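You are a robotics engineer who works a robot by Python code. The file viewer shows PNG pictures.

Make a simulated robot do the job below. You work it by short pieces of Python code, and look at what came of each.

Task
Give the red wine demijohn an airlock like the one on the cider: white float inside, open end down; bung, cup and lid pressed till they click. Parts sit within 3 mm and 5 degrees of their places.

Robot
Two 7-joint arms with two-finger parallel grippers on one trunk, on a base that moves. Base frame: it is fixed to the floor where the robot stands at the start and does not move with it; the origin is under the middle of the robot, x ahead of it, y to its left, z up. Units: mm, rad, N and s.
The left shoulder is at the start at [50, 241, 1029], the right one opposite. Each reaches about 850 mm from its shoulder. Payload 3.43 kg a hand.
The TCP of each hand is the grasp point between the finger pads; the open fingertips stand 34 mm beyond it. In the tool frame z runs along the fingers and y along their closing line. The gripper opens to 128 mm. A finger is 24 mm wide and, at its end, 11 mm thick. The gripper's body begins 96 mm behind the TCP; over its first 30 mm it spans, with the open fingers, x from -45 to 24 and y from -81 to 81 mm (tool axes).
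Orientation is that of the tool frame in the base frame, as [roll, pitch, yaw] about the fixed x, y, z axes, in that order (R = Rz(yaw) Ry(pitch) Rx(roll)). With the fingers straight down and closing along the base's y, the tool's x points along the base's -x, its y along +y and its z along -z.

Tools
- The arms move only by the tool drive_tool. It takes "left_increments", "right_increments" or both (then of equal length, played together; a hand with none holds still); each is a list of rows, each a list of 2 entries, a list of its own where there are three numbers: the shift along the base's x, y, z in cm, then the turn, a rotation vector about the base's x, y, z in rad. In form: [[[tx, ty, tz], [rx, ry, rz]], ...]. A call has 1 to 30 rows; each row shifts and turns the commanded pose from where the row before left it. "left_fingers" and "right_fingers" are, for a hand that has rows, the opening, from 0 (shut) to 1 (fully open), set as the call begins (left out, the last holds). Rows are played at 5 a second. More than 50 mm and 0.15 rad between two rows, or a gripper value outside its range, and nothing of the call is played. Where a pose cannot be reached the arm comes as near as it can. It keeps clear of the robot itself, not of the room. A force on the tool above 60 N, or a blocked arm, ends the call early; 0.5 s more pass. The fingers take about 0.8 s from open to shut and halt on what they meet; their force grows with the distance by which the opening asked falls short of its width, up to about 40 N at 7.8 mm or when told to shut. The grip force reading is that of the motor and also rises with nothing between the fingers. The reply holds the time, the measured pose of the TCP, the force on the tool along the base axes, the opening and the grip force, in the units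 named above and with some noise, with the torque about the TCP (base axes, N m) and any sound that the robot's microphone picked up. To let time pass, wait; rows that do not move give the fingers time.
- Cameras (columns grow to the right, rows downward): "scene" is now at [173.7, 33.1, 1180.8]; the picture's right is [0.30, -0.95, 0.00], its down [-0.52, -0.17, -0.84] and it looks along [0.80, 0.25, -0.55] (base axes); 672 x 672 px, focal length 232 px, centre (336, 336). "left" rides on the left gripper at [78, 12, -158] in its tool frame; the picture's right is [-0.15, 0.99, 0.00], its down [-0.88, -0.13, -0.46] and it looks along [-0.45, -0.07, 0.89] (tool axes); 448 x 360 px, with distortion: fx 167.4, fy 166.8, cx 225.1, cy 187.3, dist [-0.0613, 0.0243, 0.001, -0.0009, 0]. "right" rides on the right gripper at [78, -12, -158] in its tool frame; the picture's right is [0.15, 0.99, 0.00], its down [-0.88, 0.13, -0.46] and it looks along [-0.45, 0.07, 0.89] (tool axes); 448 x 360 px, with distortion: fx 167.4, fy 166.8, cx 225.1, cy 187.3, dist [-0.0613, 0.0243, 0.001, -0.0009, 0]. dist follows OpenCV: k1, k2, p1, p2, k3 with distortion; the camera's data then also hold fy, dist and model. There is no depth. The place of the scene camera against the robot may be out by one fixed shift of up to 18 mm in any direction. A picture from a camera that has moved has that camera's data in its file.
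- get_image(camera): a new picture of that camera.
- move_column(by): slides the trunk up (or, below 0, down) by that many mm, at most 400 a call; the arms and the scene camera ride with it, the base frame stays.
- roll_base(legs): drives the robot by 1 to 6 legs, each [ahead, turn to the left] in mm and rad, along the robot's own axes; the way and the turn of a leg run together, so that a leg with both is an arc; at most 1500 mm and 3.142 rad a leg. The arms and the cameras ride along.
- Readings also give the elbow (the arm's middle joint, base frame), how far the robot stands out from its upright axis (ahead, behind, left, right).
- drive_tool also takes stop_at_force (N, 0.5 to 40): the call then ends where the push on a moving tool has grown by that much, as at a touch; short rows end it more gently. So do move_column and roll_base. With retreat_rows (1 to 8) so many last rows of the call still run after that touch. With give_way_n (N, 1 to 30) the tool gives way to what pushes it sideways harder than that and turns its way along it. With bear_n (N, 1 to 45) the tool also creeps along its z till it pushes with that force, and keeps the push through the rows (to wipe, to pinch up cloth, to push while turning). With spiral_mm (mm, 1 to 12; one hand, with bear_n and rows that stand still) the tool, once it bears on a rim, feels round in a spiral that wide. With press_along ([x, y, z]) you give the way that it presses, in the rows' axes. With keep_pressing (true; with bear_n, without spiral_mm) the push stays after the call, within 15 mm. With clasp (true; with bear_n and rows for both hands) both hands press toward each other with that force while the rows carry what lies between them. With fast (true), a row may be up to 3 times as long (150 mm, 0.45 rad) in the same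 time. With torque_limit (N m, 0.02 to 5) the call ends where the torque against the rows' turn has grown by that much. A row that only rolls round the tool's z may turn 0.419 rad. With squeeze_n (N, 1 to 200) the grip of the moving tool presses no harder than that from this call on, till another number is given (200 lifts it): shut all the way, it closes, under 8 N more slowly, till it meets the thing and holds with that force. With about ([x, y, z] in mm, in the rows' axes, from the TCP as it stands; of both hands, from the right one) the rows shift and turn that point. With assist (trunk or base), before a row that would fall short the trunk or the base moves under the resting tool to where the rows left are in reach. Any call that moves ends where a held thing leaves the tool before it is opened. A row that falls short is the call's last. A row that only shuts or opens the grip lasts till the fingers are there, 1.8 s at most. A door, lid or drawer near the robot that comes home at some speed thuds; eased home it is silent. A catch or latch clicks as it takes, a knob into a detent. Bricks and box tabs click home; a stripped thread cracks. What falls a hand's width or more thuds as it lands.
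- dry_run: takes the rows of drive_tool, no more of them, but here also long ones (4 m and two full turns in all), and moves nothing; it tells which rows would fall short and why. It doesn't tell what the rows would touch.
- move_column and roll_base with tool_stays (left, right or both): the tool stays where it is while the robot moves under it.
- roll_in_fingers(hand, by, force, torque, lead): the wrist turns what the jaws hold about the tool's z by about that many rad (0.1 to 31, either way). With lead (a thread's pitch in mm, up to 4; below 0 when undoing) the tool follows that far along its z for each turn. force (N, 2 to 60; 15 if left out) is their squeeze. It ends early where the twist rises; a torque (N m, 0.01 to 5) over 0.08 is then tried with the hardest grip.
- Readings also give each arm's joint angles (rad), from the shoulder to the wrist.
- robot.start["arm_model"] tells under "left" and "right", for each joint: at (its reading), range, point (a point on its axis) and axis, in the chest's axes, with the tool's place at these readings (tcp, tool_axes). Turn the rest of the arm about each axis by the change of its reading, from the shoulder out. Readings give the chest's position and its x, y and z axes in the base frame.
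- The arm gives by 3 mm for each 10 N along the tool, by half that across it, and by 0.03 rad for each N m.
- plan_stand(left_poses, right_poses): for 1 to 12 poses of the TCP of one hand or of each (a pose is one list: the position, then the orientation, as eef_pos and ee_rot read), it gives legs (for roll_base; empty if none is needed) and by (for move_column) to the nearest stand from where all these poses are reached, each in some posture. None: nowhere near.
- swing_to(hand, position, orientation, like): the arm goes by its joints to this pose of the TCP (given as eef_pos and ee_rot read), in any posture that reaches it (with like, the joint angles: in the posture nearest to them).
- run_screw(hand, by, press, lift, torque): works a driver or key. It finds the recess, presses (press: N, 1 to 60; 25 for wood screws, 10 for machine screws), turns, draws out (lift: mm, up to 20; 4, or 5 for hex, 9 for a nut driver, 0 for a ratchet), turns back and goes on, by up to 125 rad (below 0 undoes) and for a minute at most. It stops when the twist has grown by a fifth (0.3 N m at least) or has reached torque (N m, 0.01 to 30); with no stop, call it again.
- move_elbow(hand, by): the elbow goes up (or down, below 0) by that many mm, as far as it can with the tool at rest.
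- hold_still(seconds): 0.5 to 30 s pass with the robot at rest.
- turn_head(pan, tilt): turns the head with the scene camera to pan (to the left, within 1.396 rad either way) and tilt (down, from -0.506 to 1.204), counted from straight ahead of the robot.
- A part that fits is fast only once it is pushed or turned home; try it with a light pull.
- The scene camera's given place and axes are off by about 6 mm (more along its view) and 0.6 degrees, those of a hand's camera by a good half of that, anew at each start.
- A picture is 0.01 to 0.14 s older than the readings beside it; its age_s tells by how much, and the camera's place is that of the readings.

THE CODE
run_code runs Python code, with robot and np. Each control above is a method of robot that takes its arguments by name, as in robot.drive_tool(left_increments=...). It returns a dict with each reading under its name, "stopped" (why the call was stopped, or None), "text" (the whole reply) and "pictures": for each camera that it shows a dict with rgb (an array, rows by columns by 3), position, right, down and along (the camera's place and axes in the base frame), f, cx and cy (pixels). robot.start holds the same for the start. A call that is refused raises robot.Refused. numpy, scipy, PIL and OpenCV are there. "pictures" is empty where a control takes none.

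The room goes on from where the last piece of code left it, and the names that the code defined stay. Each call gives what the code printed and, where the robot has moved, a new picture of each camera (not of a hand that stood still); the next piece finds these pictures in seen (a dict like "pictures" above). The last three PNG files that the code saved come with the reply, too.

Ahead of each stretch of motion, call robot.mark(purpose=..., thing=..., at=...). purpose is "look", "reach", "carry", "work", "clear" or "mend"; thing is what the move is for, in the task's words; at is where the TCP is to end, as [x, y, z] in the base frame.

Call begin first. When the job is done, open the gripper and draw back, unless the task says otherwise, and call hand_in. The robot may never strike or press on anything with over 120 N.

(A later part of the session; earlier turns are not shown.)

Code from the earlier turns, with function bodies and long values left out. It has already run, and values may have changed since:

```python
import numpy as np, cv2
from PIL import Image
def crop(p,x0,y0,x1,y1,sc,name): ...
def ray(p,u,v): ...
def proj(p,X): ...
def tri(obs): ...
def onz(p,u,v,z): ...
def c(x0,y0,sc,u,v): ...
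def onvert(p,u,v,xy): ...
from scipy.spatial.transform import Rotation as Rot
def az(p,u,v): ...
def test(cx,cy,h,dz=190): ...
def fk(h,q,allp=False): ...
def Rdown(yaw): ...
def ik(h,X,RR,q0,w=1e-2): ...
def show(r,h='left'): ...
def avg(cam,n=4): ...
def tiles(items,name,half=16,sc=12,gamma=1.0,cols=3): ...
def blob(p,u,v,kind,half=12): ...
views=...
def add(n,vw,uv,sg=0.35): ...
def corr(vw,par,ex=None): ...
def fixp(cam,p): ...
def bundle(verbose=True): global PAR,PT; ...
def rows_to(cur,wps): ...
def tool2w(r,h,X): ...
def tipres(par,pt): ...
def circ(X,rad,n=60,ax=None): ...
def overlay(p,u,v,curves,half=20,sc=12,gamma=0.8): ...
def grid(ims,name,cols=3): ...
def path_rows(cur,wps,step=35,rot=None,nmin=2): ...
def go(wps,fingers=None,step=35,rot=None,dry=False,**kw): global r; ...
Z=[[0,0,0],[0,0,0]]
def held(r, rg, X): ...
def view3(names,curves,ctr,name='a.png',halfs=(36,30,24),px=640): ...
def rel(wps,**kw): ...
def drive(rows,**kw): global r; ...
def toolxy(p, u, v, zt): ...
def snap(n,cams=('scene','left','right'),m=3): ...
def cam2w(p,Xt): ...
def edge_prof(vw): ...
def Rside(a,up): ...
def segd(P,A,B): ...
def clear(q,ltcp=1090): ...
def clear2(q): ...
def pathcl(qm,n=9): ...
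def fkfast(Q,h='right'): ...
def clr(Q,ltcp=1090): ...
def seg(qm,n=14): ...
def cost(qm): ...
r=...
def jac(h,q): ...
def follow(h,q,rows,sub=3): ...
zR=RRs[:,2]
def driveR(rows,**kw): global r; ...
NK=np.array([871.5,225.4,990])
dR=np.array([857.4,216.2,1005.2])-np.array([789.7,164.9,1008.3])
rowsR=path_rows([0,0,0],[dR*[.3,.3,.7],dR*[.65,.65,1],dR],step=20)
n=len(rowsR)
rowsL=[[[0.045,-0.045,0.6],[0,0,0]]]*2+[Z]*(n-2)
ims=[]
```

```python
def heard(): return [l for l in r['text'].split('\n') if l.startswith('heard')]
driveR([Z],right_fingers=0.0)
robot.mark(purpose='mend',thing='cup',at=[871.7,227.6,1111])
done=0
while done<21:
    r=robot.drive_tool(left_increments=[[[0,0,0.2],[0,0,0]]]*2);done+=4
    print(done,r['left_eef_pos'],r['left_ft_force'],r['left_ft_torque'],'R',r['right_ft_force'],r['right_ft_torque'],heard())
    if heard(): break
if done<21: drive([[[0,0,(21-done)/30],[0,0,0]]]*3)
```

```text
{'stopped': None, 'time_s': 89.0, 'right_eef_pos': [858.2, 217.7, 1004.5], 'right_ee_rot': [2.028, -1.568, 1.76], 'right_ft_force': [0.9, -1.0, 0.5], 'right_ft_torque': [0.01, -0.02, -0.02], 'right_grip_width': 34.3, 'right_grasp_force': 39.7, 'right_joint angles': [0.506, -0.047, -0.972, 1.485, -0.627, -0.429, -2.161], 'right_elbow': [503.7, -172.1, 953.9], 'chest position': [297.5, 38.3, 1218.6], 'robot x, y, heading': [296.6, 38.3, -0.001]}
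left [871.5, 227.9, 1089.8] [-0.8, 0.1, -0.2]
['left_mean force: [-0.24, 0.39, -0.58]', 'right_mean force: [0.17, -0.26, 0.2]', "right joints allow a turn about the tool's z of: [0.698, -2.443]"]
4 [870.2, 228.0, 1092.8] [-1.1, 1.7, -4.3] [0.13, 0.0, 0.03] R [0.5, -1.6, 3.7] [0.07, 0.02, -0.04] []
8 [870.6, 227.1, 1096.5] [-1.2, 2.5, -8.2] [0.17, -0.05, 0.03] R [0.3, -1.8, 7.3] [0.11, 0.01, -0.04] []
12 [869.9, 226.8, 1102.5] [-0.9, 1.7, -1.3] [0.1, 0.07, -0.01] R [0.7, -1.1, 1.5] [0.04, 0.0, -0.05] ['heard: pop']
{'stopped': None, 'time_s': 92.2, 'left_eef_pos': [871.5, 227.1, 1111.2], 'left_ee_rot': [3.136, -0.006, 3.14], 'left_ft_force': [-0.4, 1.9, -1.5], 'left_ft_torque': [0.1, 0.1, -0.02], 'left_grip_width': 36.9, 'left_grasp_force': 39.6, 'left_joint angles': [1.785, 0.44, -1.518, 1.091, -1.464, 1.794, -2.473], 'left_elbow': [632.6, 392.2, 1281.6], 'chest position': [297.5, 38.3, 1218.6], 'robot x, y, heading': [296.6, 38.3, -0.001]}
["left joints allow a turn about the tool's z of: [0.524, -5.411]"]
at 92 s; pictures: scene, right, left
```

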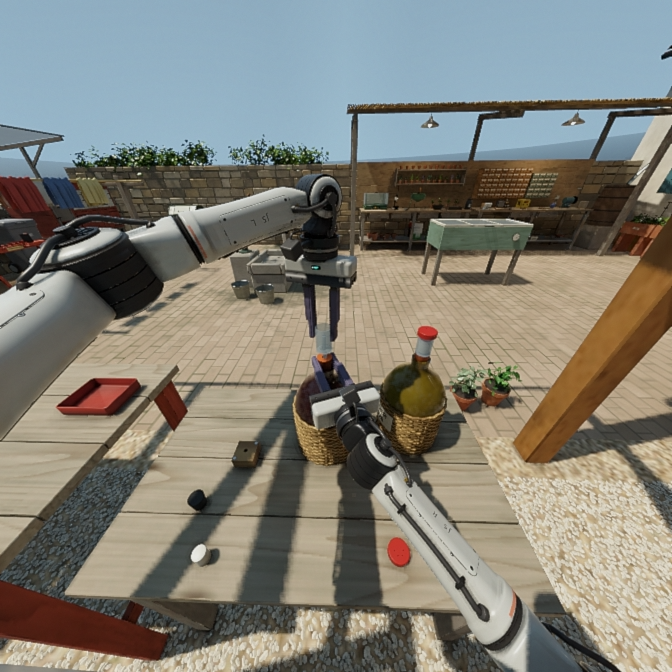

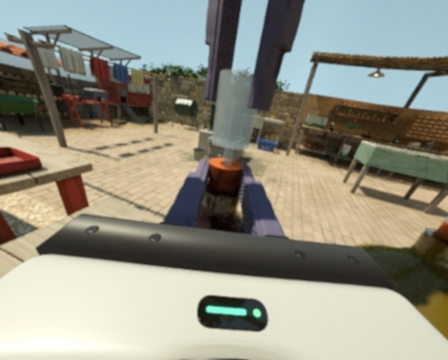

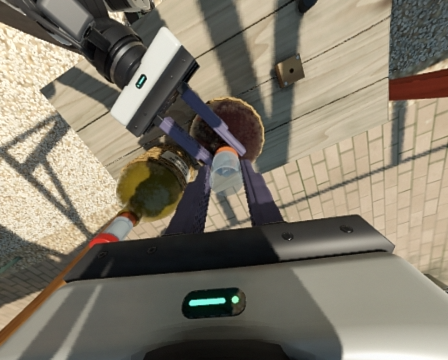

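```python
robot.mark(purpose='mend',thing='bung',at=[857.5,216.6,1005])
driveR([Z,Z,Z],right_fingers=0.36)
snap(36,('right',),m=2)
driveR([[[0,0,0.25],[0,0,0]],Z,Z,Z],right_fingers=0.0)
snap(37,('right',),m=2)
ims=[]
for vw in ('R30','R36','R31','R37'):
    a=views[vw][1]['rgb'][145:215,190:260];ims.append(np.array(Image.fromarray((255*(a/255.)**.7).astype(np.uint8)).resize((560,560),Image.BICUBIC)))
grid(ims,'a.png',2)
```

```text
{'stopped': None, 'time_s': 93.3, 'right_eef_pos': [857.9, 217.8, 1004.3], 'right_ee_rot': [-1.567, -1.569, -0.924], 'right_ft_force': [0.3, 0.5, 0.4], 'right_ft_torque': [0.02, -0.05, 0.0], 'right_grip_width': 46.6, 'right_grasp_force': 0.1, 'right_joint angles': [0.504, -0.047, -0.972, 1.487, -0.628, -0.429, -2.161], 'right_elbow': [505.0, -173.7, 949.0], 'chest position': [297.4, 38.3, 1218.6], 'robot x, y, heading': [296.6, 38.3, -0.001]}
left [870.7, 226.5, 1112.8] [0.7, -0.2, 0.3]
['left_mean force: [0.17, 0.46, -0.48]', 'right_mean force: [0.22, -0.45, 0.17]', "right joints allow a turn about the tool's z of: [0.698, -2.443]"]
{'stopped': None, 'time_s': 94.5, 'right_eef_pos': [857.5, 217.4, 1007.6], 'right_ee_rot': [0.2, -1.57, -2.694], 'right_ft_force': [0.0, -0.5, 0.7], 'right_ft_torque': [0.02, -0.02, -0.01], 'right_grip_width': 35.0, 'right_grasp_force': 40.4, 'right_joint angles': [0.511, -0.044, -0.977, 1.492, -0.616, -0.438, -2.164], 'right_elbow': [507.0, -174.5, 954.5], 'chest position': [297.4, 38.3, 1218.6], 'robot x, y, heading': [296.6, 38.3, -0.001]}
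left [870.7, 226.5, 1112.8] [0.1, -0.2, -0.6]
['left_mean force: [0.26, -0.19, -0.23]', 'right_mean force: [-0.07, 0.06, 0.08]', "right joints allow a turn about the tool's z of: [0.873, -2.443]"]
at 95 s; pictures: scene, right, a.png
```

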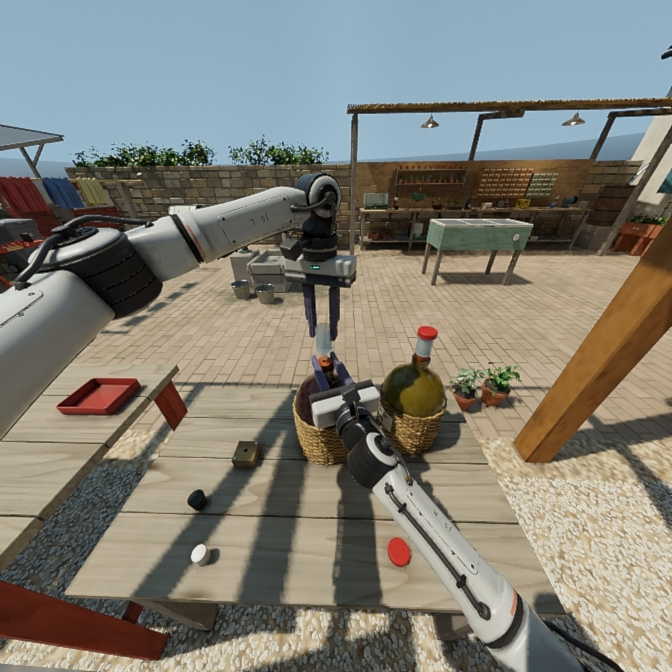

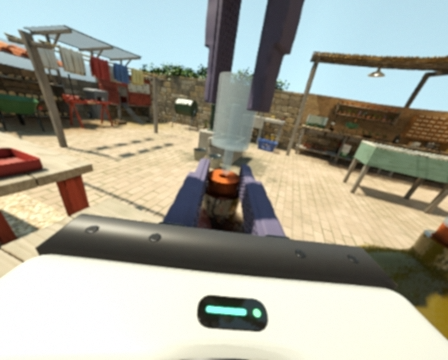

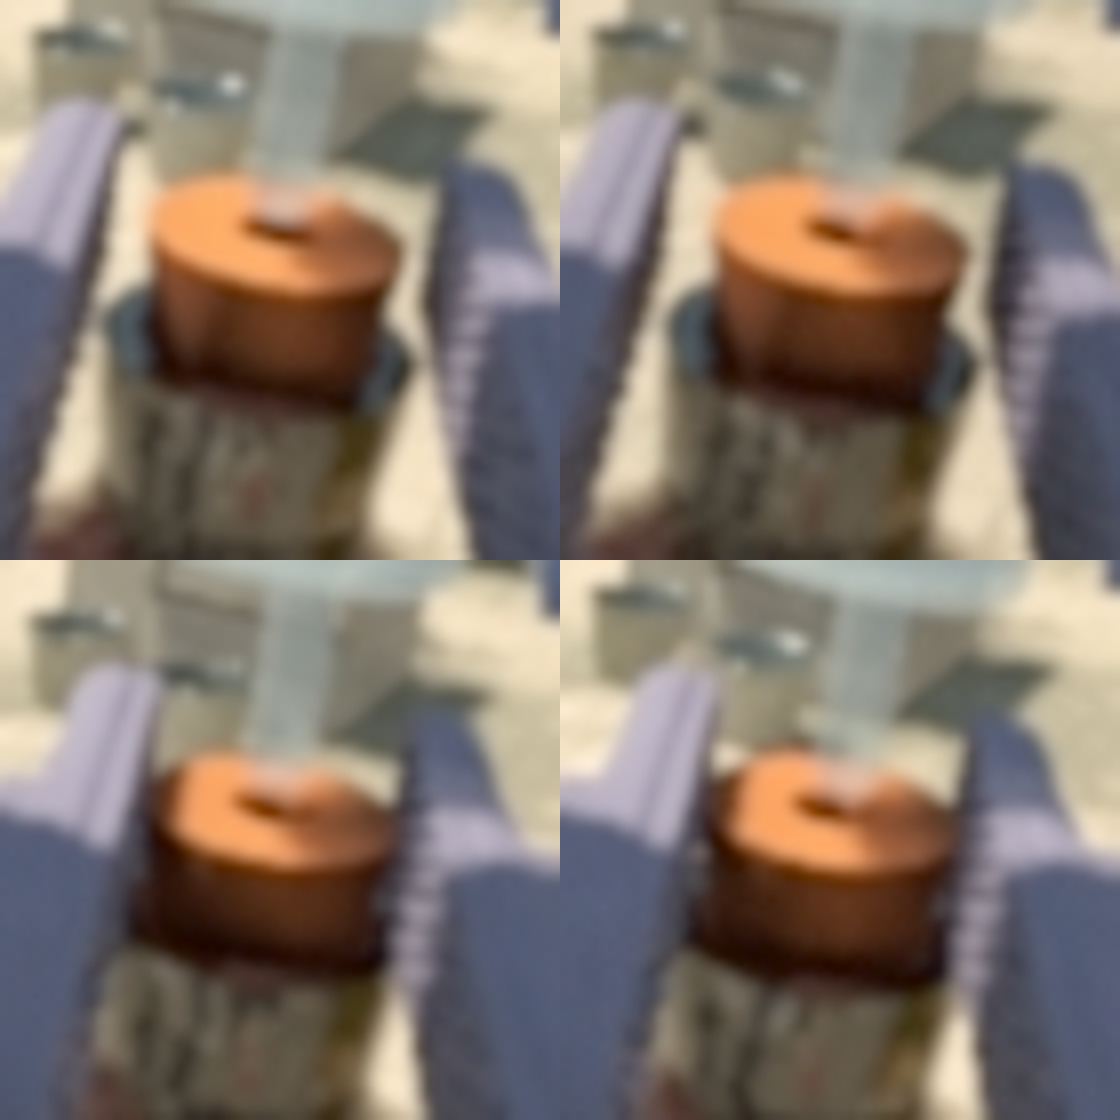

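```python
robot.mark(purpose='work',thing='bung',at=[857.5,217,1005.5])
dn=0;ok=False
for stp in (4,2,2,2,2):
    r=robot.drive_tool(right_increments=[[[0,0,-0.2],[0,0,0]]]*(stp//2));dn+=stp
    print(dn,r['right_eef_pos'],r['right_ft_force'],r['right_ft_torque'],heard())
    if heard(): ok=heard()==['heard: snap'];break
if ok:
    robot.mark(purpose='clear',thing='bung',at=[790,165.5,1008])
    up=max(dn-3,0)
    if up>0: driveR([[[0,0,up/20],[0,0,0]]]*2)
    driveR([Z],right_fingers=0.48)
    driveR(path_rows([0,0,0],[[-30*zR[0],-30*zR[1],2.5],[-85*zR[0],-85*zR[1],4]],step=22))
    snap(38,m=6)
    ims=[]
    for vw,(u,v) in (('R38',(224,148)),('L38',(225,156)),('S38',(324,356)),('L11',(225,156))):
        a=views[vw][1]['rgb'][v-20:v+20,u-20:u+20];ims.append(np.array(Image.fromarray((255*(a/255.)**.7).astype(np.uint8)).resize((640,640),Image.BICUBIC)))
    grid(ims,'a.png',2)
```

```text
4 [857.3, 217.4, 1007.2] [-0.1, -0.9, 4.0] [0.02, -0.08, -0.03] []
6 [857.7, 217.2, 1005.6] [2.0, -0.8, 5.7] [0.18, -0.01, 0.0] ['heard: snap']
{'stopped': None, 'time_s': 96.1, 'right_eef_pos': [857.9, 217.2, 1005.6], 'right_ee_rot': [-0.675, -1.565, -1.821], 'right_ft_force': [2.8, -2.7, 3.3], 'right_ft_torque': [0.17, 0.03, -0.02], 'right_grip_width': 35.0, 'right_grasp_force': 39.8, 'right_joint angles': [0.503, -0.049, -0.967, 1.485, -0.635, -0.424, -2.154], 'right_elbow': [506.7, -171.1, 952.1], 'chest position': [297.4, 38.1, 1218.5], 'robot x, y, heading': [296.6, 38.3, -0.001]}
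left [871.2, 226.8, 1111.9] [0.0, 1.0, -0.2]
["right joints allow a turn about the tool's z of: [0.698, -2.443]"]
{'stopped': None, 'time_s': 97.3, 'right_eef_pos': [857.8, 217.2, 1005.5], 'right_ee_rot': [-0.797, -1.564, -1.698], 'right_ft_force': [0.4, -0.3, -0.2], 'right_ft_torque': [0.03, -0.03, -0.01], 'right_grip_width': 61.1, 'right_grasp_force': 0.0, 'right_joint angles': [0.503, -0.049, -0.969, 1.485, -0.635, -0.424, -2.152], 'right_elbow': [508.6, -171.9, 952.1], 'chest position': [297.4, 38.3, 1218.6], 'robot x, y, heading': [296.6, 38.3, -0.001]}
left [871.2, 226.9, 1112.1] [-0.4, 0.4, -0.5]
['left_mean force: [0.09, -0.17, -0.32]', 'right_mean force: [-0.04, 0.0, 0.57]', "right joints allow a turn about the tool's z of: [0.873, -2.443]"]
{'stopped': None, 'time_s': 98.8, 'right_eef_pos': [788.7, 167.0, 1006.7], 'right_ee_rot': [1.084, -1.567, 2.708], 'right_ft_force': [-0.3, 0.5, -0.7], 'right_ft_torque': [0.01, -0.01, 0.01], 'right_grip_width': 61.1, 'right_grasp_force': 0.1, 'right_joint angles': [0.361, 0.154, -1.028, 1.841, -0.621, -0.553, -2.19], 'right_elbow': [465.5, -234.2, 932.2], 'chest position': [297.4, 38.3, 1218.6], 'robot x, y, heading': [296.6, 38.3, -0.001]}
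left [871.2, 227.0, 1112.0] [-0.4, 0.5, -0.2]
["right joints allow a turn about the tool's z of: [0.698, -2.443]"]
at 99 s; pictures: scene, right, a.png
```

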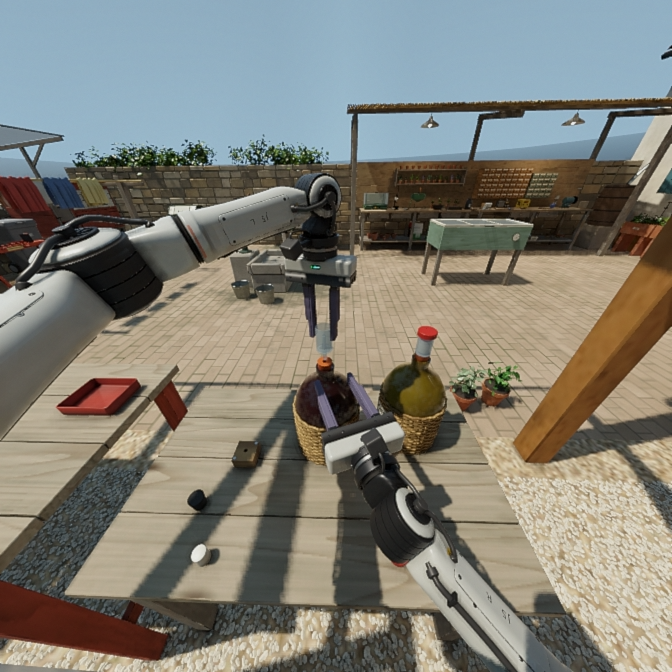

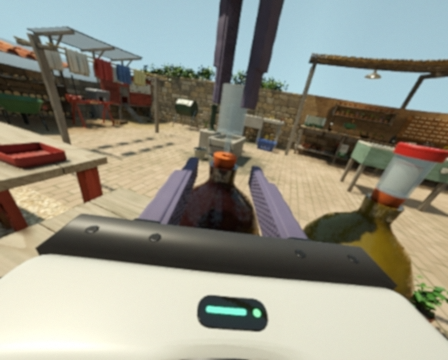

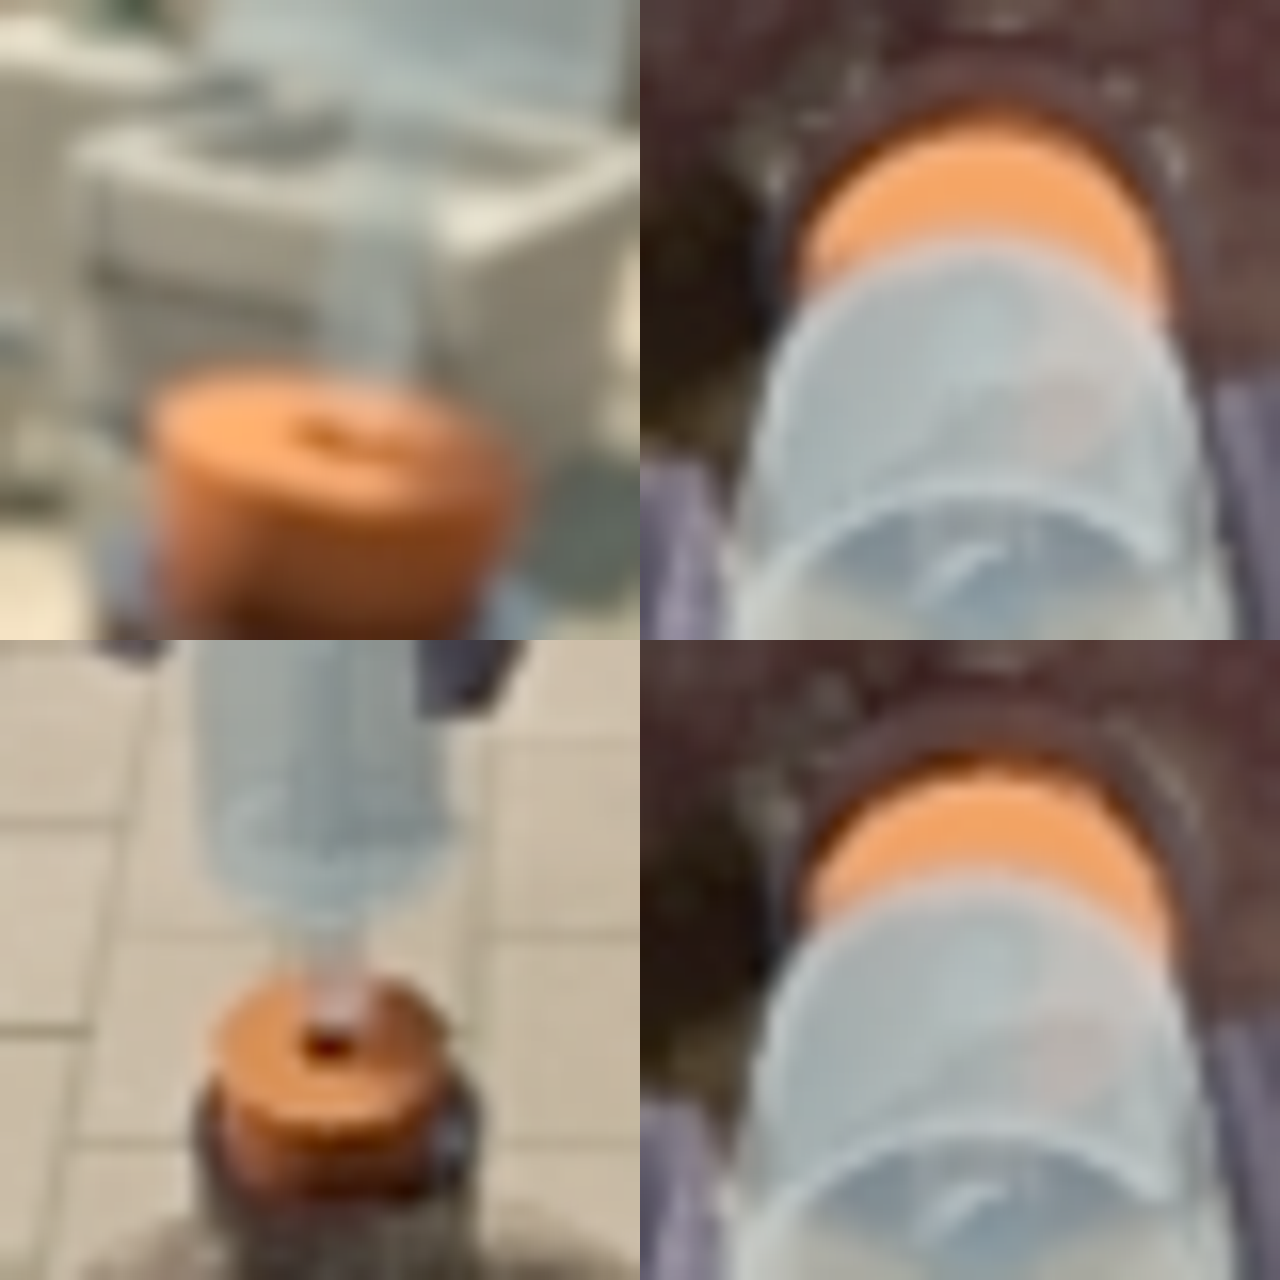

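```python
robot.mark(purpose='carry',thing='cup',at=[871.2,228.3,1078])
drive([[[-0.02,0.14,-0.2],[0,-0.001,0]]]+[[[0,0,-0.4],[0,0,0]]]*8+[Z,Z],stop_at_force=3)
snap(39,m=8)
ims=[]
for vw,(u,v) in (('R39',(224,154)),('L39',(225,158)),('S39',(324,360)),('L12',(225,158))):
    a=views[vw][1]['rgb'][v-20:v+20,u-20:u+20];ims.append(np.array(Image.fromarray((255*(a/255.)**.7).astype(np.uint8)).resize((640,640),Image.BICUBIC)))
grid(ims,'a.png',2);print(edge_prof('S39'))
```

```text
{'stopped': "stopped in row 11 (left hand): the force on the tool changed by as much as was asked; the commanded pose now lies on the row's line, as far along as the tool got", 'time_s': 101.7, 'left_eef_pos': [870.9, 228.2, 1078.1], 'left_ee_rot': [-3.137, 0.001, 3.138], 'left_ft_force': [1.3, -0.3, 0.0], 'left_ft_torque': [-0.08, -0.03, 0.0], 'left_grip_width': 36.9, 'left_grasp_force': 39.9, 'left_joint angles': [1.728, 0.476, -1.527, 1.152, -1.485, 1.73, -2.456], 'left_elbow': [630.5, 400.7, 1263.9], 'chest position': [297.4, 38.2, 1218.6], 'robot x, y, heading': [296.6, 38.3, -0.001]}
['left_mean force: [0.08, -2.4, 1.27]', 'right_mean force: [0.07, 0.32, -0.21]', "left joints allow a turn about the tool's z of: [0.524, -5.411]", "stopped in row 11 (left hand): the force on the tool changed by as much as was asked; the commanded pose now lies on the row's line, as far along as the tool got"]
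(np.float64(365.24), array([-11.,  -6.,   6.,  22.,  36.,  43.,  43.,  37.,  30.,  24.,  18.,
        14.]))
at 102 s; pictures: scene, right, left, a.png
```

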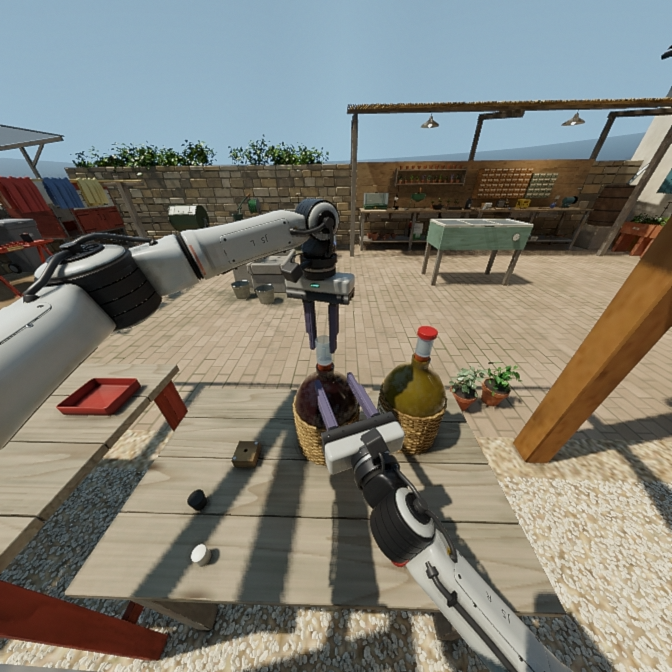

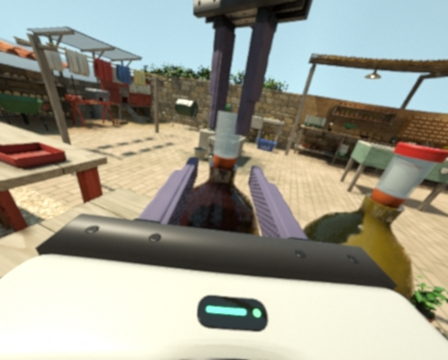

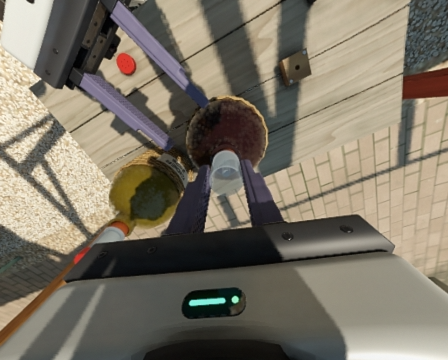

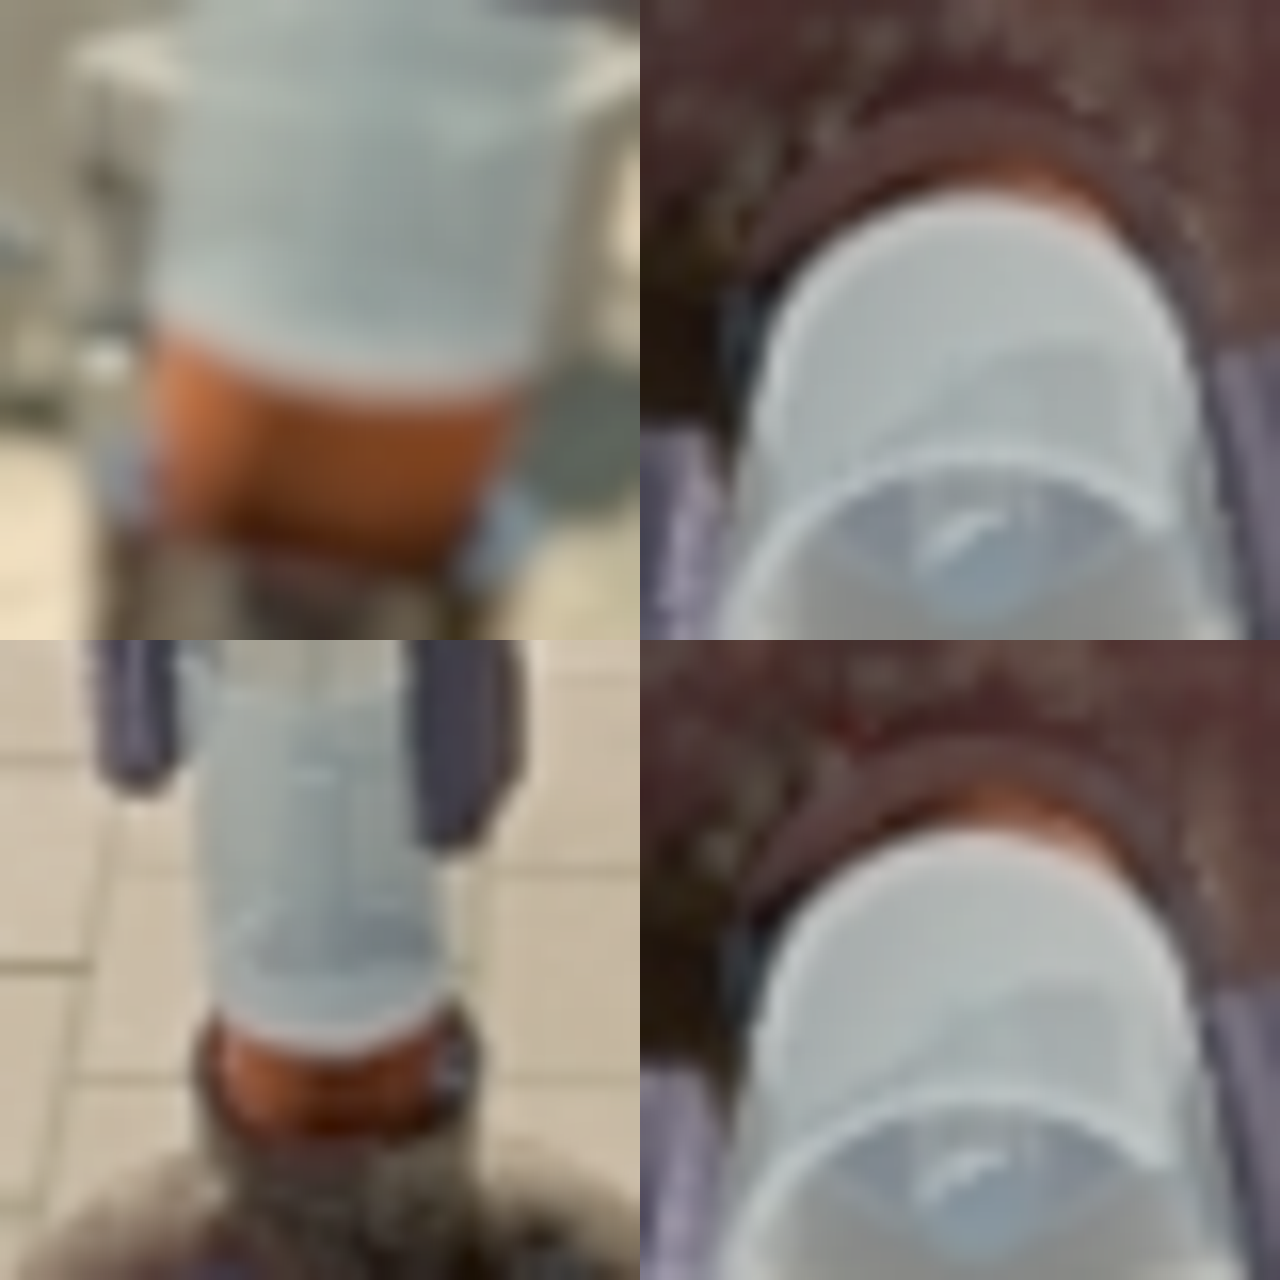

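```python
robot.mark(purpose='reach',thing='cup',at=[871,227.8,1107.5])
drive([Z],left_fingers=0.37)
drive([[[0,-0.04,0.7],[0,0,0]],[[0,0,1.3],[0,0,0]],[[0,0,1.05],[0,0,0]]])
snap(40,m=6)
p=corr('L40',PAR);print(cam2w(p,[0,0,34]),edge_prof('S40'))
ims=[]
for vw,(u,v),hf in (('R40',(226,135),40),('L40',(225,165),32)):
    a=views[vw][1]['rgb'][v-hf:v+hf,u-hf:u+hf];ims.append(np.array(Image.fromarray((255*(a/255.)**.7).astype(np.uint8)).resize((640,640),Image.BICUBIC)))
grid(ims,'a.png',2)
```

```text
{'stopped': None, 'time_s': 102.6, 'left_eef_pos': [870.8, 228.4, 1078.0], 'left_ee_rot': [-3.137, 0.001, 3.138], 'left_ft_force': [-0.3, 1.0, -0.6], 'left_ft_torque': [0.0, 0.03, -0.01], 'left_grip_width': 47.5, 'left_grasp_force': 0.0, 'left_joint angles': [1.728, 0.476, -1.527, 1.152, -1.485, 1.73, -2.456], 'left_elbow': [630.5, 400.7, 1263.9], 'chest position': [297.4, 38.3, 1218.6], 'robot x, y, heading': [296.6, 38.3, -0.001]}
['left_mean force: [0.21, -0.47, 0.22]', 'right_mean force: [-0.07, -0.02, 0.0]', "left joints allow a turn about the tool's z of: [0.524, -5.411]"]
{'stopped': None, 'time_s': 103.6, 'left_eef_pos': [871.7, 227.8, 1108.2], 'left_ee_rot': [-3.135, -0.001, 3.137], 'left_ft_force': [-1.1, -0.1, -0.5], 'left_ft_torque': [0.01, 0.0, -0.01], 'left_grip_width': 47.5, 'left_grasp_force': 0.2, 'left_joint angles': [1.777, 0.454, -1.51, 1.107, -1.466, 1.784, -2.471], 'left_elbow': [630.2, 395.4, 1276.6], 'chest position': [297.4, 38.2, 1218.6], 'robot x, y, heading': [296.6, 38.3, -0.001]}
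["left joints allow a turn about the tool's z of: [0.524, -5.411]"]
[ 873.04631131  227.97196697 1075.11346577] (np.float64(365.23), array([-11.,  -6.,   7.,  24.,  38.,  44.,  42.,  36.,  30.,  24.,  18.,
        14.]))
at 104 s; pictures: scene, left, a.png
```

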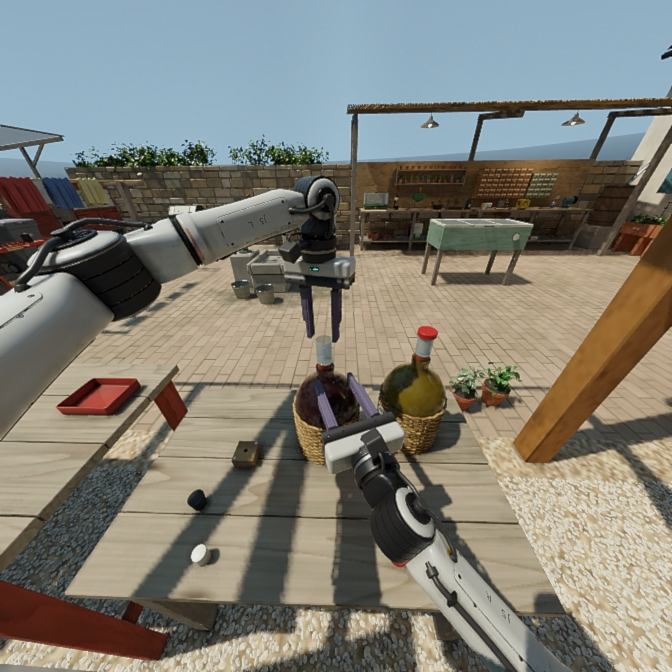

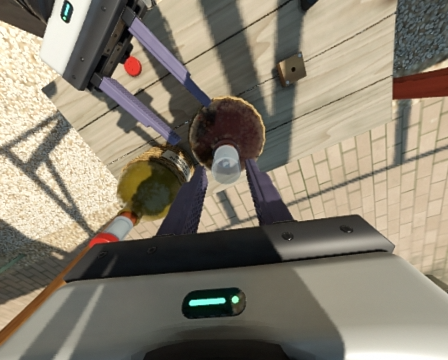

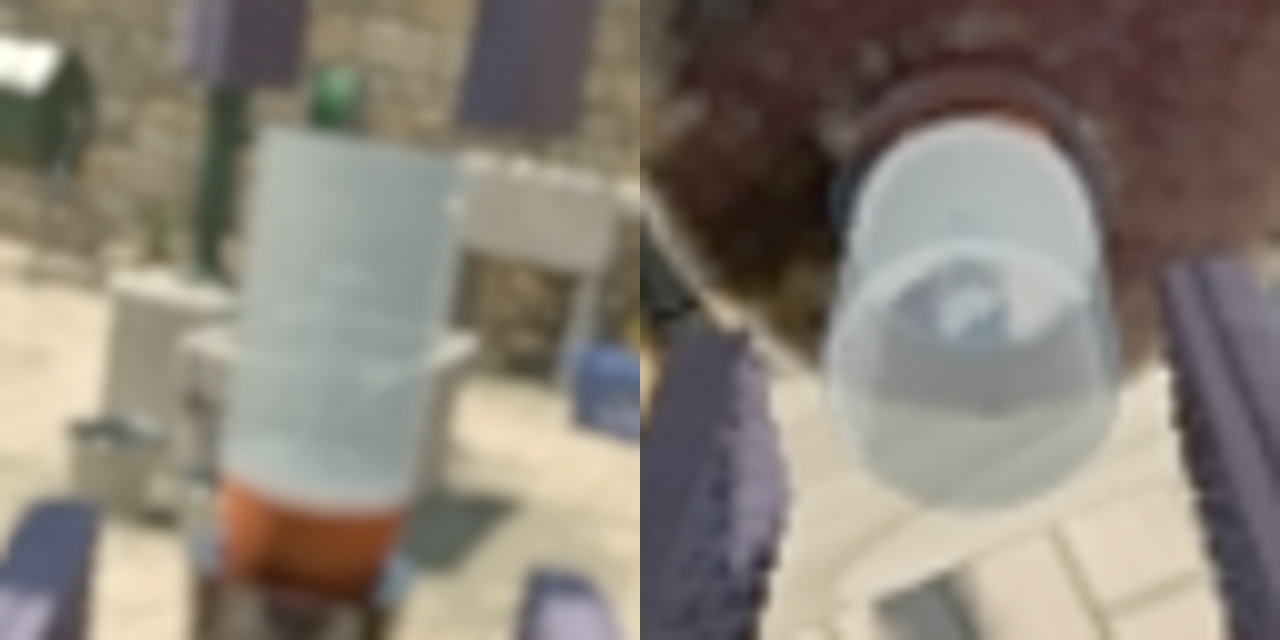

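```python
def lev(rr): return (Rot.from_matrix(Rdown(0))*Rot.from_euler('xyz',rr['left_ee_rot']).inv()).as_rotvec()
def levcam(vw):
    p=corr(vw,PAR);zc=cam2w(p,[0,0,1])-cam2w(p,[0,0,0]);return np.cross(zc,[0,0,-1])
print(lev(r).round(4),levcam('L40').round(4),levcam('L39').round(4))
w=(lev(r)+levcam('L40')+levcam('L39'))/3;w[2]=0
def mom(rr,zb=993):
    F=np.array(rr['left_ft_force']);M=np.array(rr['left_ft_torque'])
    return (M+np.cross([0,0,(rr['left_eef_pos'][2]-zb)/1000],F)).round(2)
robot.mark(purpose='work',thing='cup',at=[871.5,227.8,1103])
drive([[[0,0,0],w.tolist()],Z,Z],left_fingers=28/128)
dn=0
while dn<17:
    stp=4 if dn==0 else 1.5
    r=robot.drive_tool(left_increments=[[[0,0,-stp/20],[0,0,0]]]*2);dn+=stp
    print(dn,r['left_eef_pos'],r['left_ft_force'],r['left_ft_torque'],'M',mom(r),heard())
    if heard() or r['left_ft_force'][2]>11 or np.linalg.norm(mom(r)[:2])>0.22: break
snap(41,m=4);print(edge_prof('S41'))
ims=[]
for vw,(u,v),hf in (('R41',(226,135),40),('L41',(225,165),32)):
    a=views[vw][1]['rgb'][v-hf:v+hf,u-hf:u+hf];ims.append(np.array(Image.fromarray((255*(a/255.)**.7).astype(np.uint8)).resize((640,640),Image.BICUBIC)))
grid(ims,'a.png',2)
```

```text
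[ 0.0066 -0.001   0.0046] [0.0082 0.0001 0.    ] [ 0.0077 -0.0018  0.    ]
{'stopped': None, 'time_s': 104.2, 'left_eef_pos': [871.8, 227.7, 1108.3], 'left_ee_rot': [3.14, -0.003, 3.139], 'left_ft_force': [0.3, -0.1, 0.6], 'left_ft_torque': [0.01, 0.0, -0.03], 'left_grip_width': 27.8, 'left_grasp_force': 0.1, 'left_joint angles': [1.778, 0.447, -1.513, 1.1, -1.47, 1.789, -2.471], 'left_elbow': [629.8, 393.5, 1276.3], 'chest position': [297.4, 38.3, 1218.6], 'robot x, y, heading': [296.6, 38.3, -0.001]}
['left_mean force: [-0.15, 0.11, 0.01]', 'right_mean force: [0.17, 0.23, -0.42]', "left joints allow a turn about the tool's z of: [0.524, -5.411]"]
4 [870.2, 229.1, 1105.7] [-0.7, 1.7, -0.1] [0.05, 0.0, -0.01] M [-0.14 -0.08 -0.01] []
5.5 [870.1, 228.3, 1104.1] [0.2, 0.6, 0.3] [-0.01, -0.01, -0.02] M [-0.08  0.01 -0.02] []
7.0 [870.0, 228.2, 1103.7] [0.1, -0.5, 3.0] [0.04, -0.03, 0.0] M [ 0.1  -0.02  0.  ] []
8.5 [870.6, 227.0, 1102.3] [0.6, 0.3, 4.2] [-0.05, -0.02, -0.01] M [-0.08  0.05 -0.01] ['heard: snap']
(np.float64(365.63), array([-10.,  -6.,   1.,  13.,  27.,  38.,  41.,  37.,  30.,  24.,  19.,
        15.]))
at 106 s; pictures: scene, left, a.png
```

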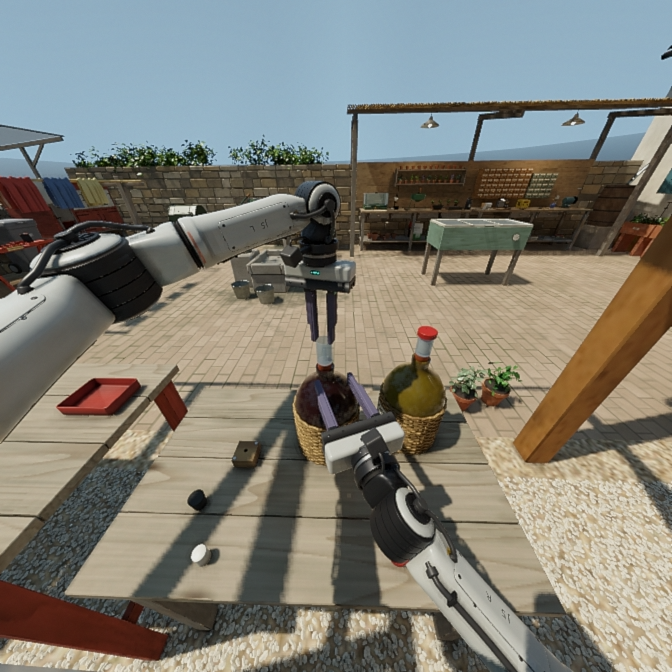

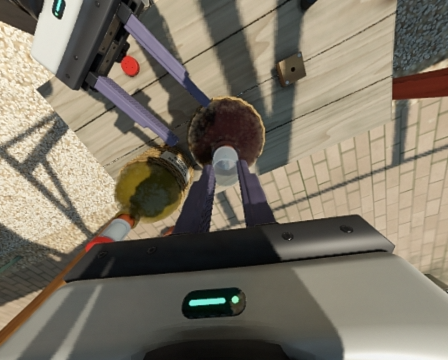

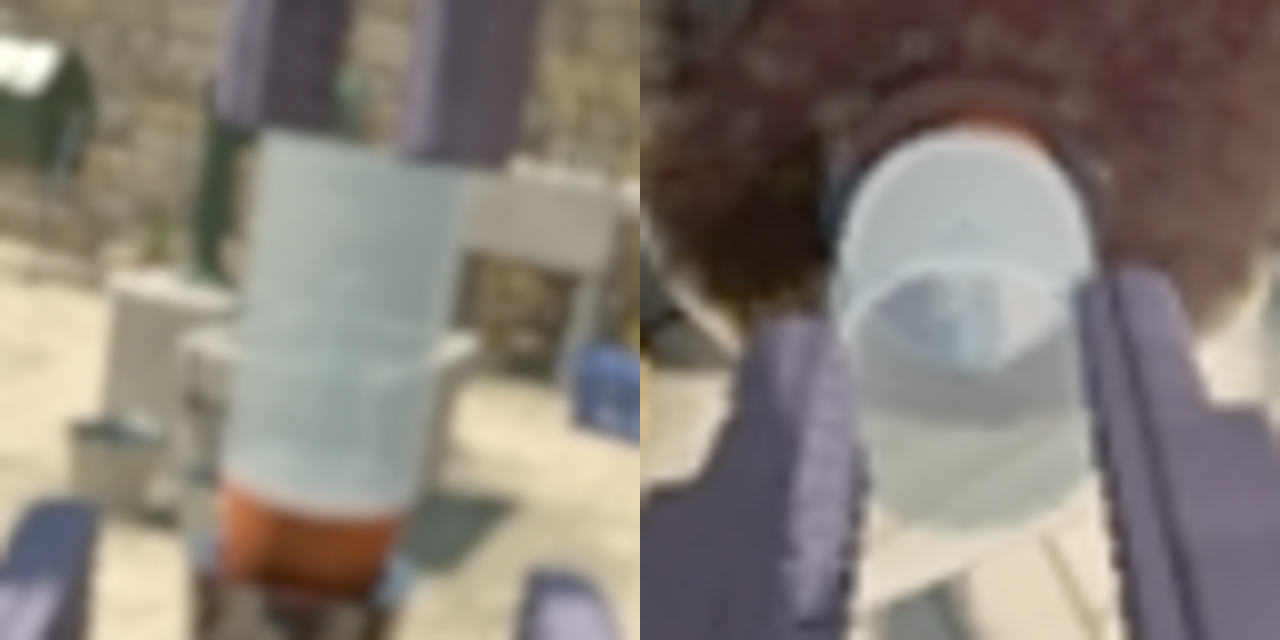

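```python
r_rim=r
robot.mark(purpose='clear',thing='cup',at=[870.6,227.3,1114])
drive([[[0,0,0.4],[0,0,0]],[[0,0,0.8],[0,0,0]]])
robot.mark(purpose='reach',thing='white float',at=[524.6,384.7,763])
W=[[858,245,1128],[800,320,1110],[680,375,990],[560,385,870],[524.6,384.7,818]]
go(W,dry=True,step=38)
go(W,step=38,fingers=0.42)
snap(42,('left','scene','right'),m=4)
view3(['L42'],[circ(PT['flo'],14,30),circ(PT['flo']-[0,0,33],14,30)],PT['flo'],halfs=(32,),px=768)
print(edge_prof('S42'))
```

```text
{'stopped': None, 'time_s': 107.3, 'left_eef_pos': [870.7, 228.6, 1111.2], 'left_ee_rot': [3.14, -0.005, 3.137], 'left_ft_force': [-0.4, -0.3, 0.7], 'left_ft_torque': [-0.01, 0.01, 0.0], 'left_grip_width': 27.8, 'left_grasp_force': 0.1, 'left_joint angles': [1.782, 0.447, -1.51, 1.096, -1.468, 1.796, -2.475], 'left_elbow': [628.8, 395.8, 1280.0], 'chest position': [297.5, 38.3, 1218.6], 'robot x, y, heading': [296.6, 38.3, -0.001]}
["left joints allow a turn about the tool's z of: [0.524, -5.411]"]
16 every row is in reach
{'stopped': None, 'time_s': 110.8, 'left_eef_pos': [526.4, 385.5, 818.8], 'left_ee_rot': [3.138, -0.001, 3.137], 'left_ft_force': [-0.1, -0.1, 1.0], 'left_ft_torque': [0.0, -0.01, -0.01], 'left_grip_width': 53.3, 'left_grasp_force': 0.2, 'left_joint angles': [1.094, 1.573, -1.841, 2.382, -2.164, 1.086, -2.18], 'left_elbow': [364.4, 592.5, 1202.5], 'chest position': [297.4, 38.3, 1218.6], 'robot x, y, heading': [296.6, 38.3, -0.001]}
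["left joints allow a turn about the tool's z of: [0.698, -5.061]"]
L42 origin [192 126] scale 12.0
(np.float64(365.62), array([-10.,  -6.,   2.,  14.,  28.,  38.,  41.,  36.,  30.,  24.,  19.,
        16.]))
at 111 s; pictures: scene, right, left, a.png
```

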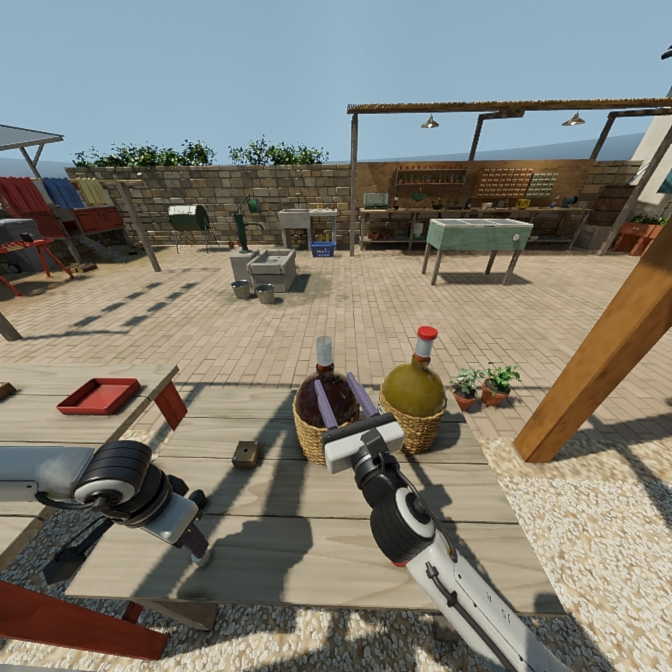

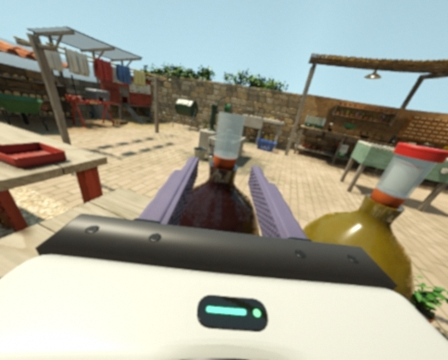

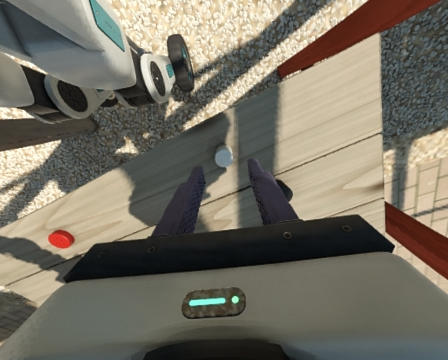

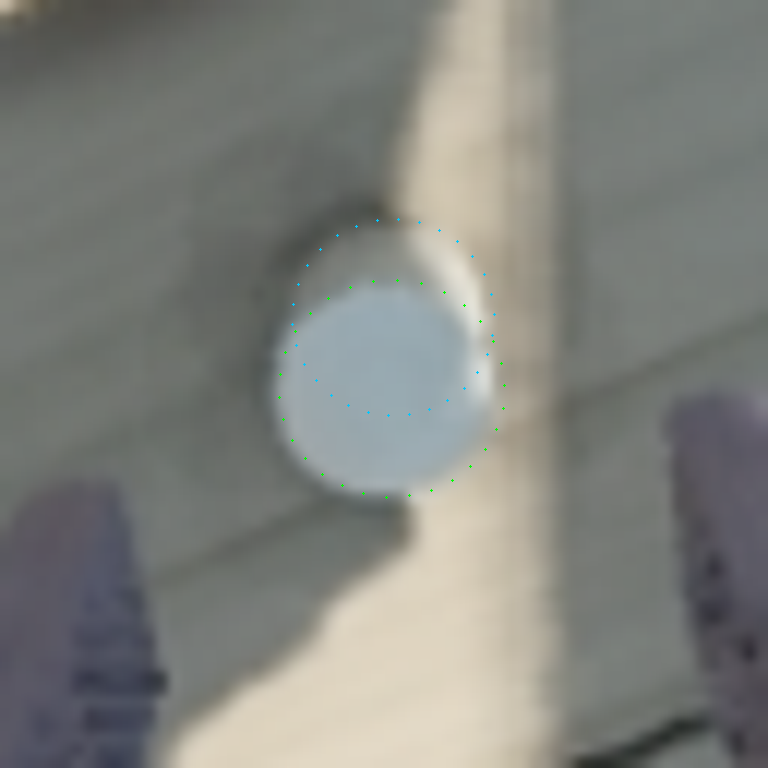

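```python
a=toolxy(0,*c(192,126,12,383,389),818.8-734.5);print(a)
d=np.array([-a[0],a[1]-0.5,0])
rel([d+[0,0,-30],d+[0,0,760.5-818.8]],step=20)
snap(43,('left',),m=4)
p=corr('L43',PAR);F0=cam2w(p,[0,0.5,26])
view3(['L43'],[circ(F0,14,30),circ(F0-[0,0,33],14,30)],F0,halfs=(32,),px=768)
```

```text
[ 1.64 -2.74 84.3 ]
{'stopped': None, 'time_s': 112.0, 'left_eef_pos': [524.5, 380.9, 758.4], 'left_ee_rot': [3.138, -0.003, 3.137], 'left_ft_force': [0.2, -0.1, 0.0], 'left_ft_torque': [-0.02, -0.04, 0.0], 'left_grip_width': 53.3, 'left_grasp_force': 0.0, 'left_joint angles': [1.059, 1.422, -1.99, 2.241, -2.314, 0.956, -2.059], 'left_elbow': [401.4, 583.7, 1180.1], 'chest position': [297.7, 38.7, 1219.8], 'robot x, y, heading': [296.6, 38.3, -0.001]}
["left joints allow a turn about the tool's z of: [0.873, -5.061]"]
L43 origin [194 142] scale 12.0
at 112 s; pictures: scene, left, a.png
```

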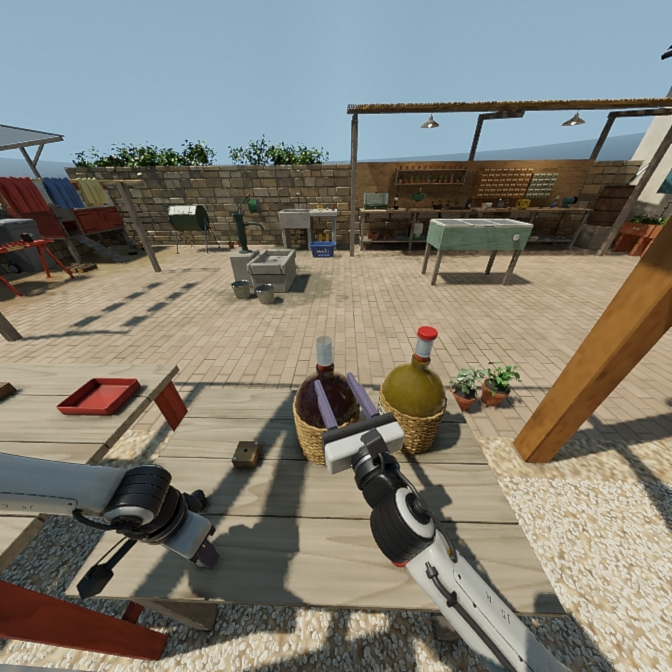

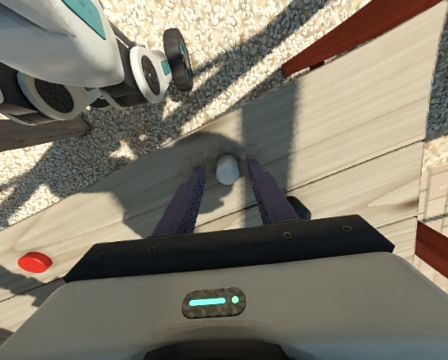

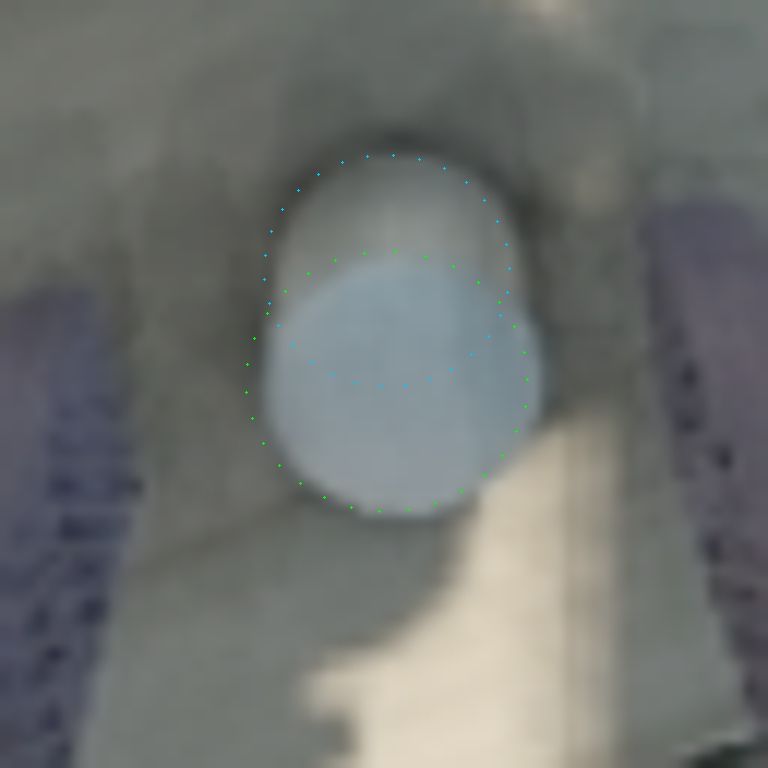

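```python
drive([[[0.03,0.15,0],[0,0,0]]]+[Z]*5,left_fingers=0.0,squeeze_n=12)
snap(44,('left',),m=3);rg_flo=r
x,y,z=r['left_eef_pos']
W=[[x+1,y,z+40],[565,385,880],[680,375,1010],[795,315,1135],[871.2,228,1160]]
go(W,dry=True,step=36)
p=corr('L44',PAR);F0=cam2w(p,[0,0.5,26])
view3(['L44'],[circ(F0,14,30),circ(F0-[0,0,33],14,30)],F0,halfs=(32,),px=640)
```

```text
{'stopped': None, 'time_s': 113.7, 'left_eef_pos': [524.4, 381.3, 758.9], 'left_ee_rot': [3.138, -0.001, 3.137], 'left_ft_force': [-0.5, -0.1, 0.3], 'left_ft_torque': [0.02, 0.01, -0.02], 'left_grip_width': 32.9, 'left_grasp_force': 0.1, 'left_joint angles': [1.059, 1.424, -1.988, 2.241, -2.313, 0.956, -2.061], 'left_elbow': [400.6, 583.6, 1182.8], 'chest position': [297.7, 38.7, 1219.8], 'robot x, y, heading': [296.6, 38.3, -0.001]}
['left_mean force: [-0.04, -0.1, 0.14]', 'right_mean force: [-0.1, -0.07, 0.18]', "left joints allow a turn about the tool's z of: [0.873, -5.061]"]
18 every row is in reach
L44 origin [194 142] scale 10.0
at 114 s; pictures: scene, left, a.png
```

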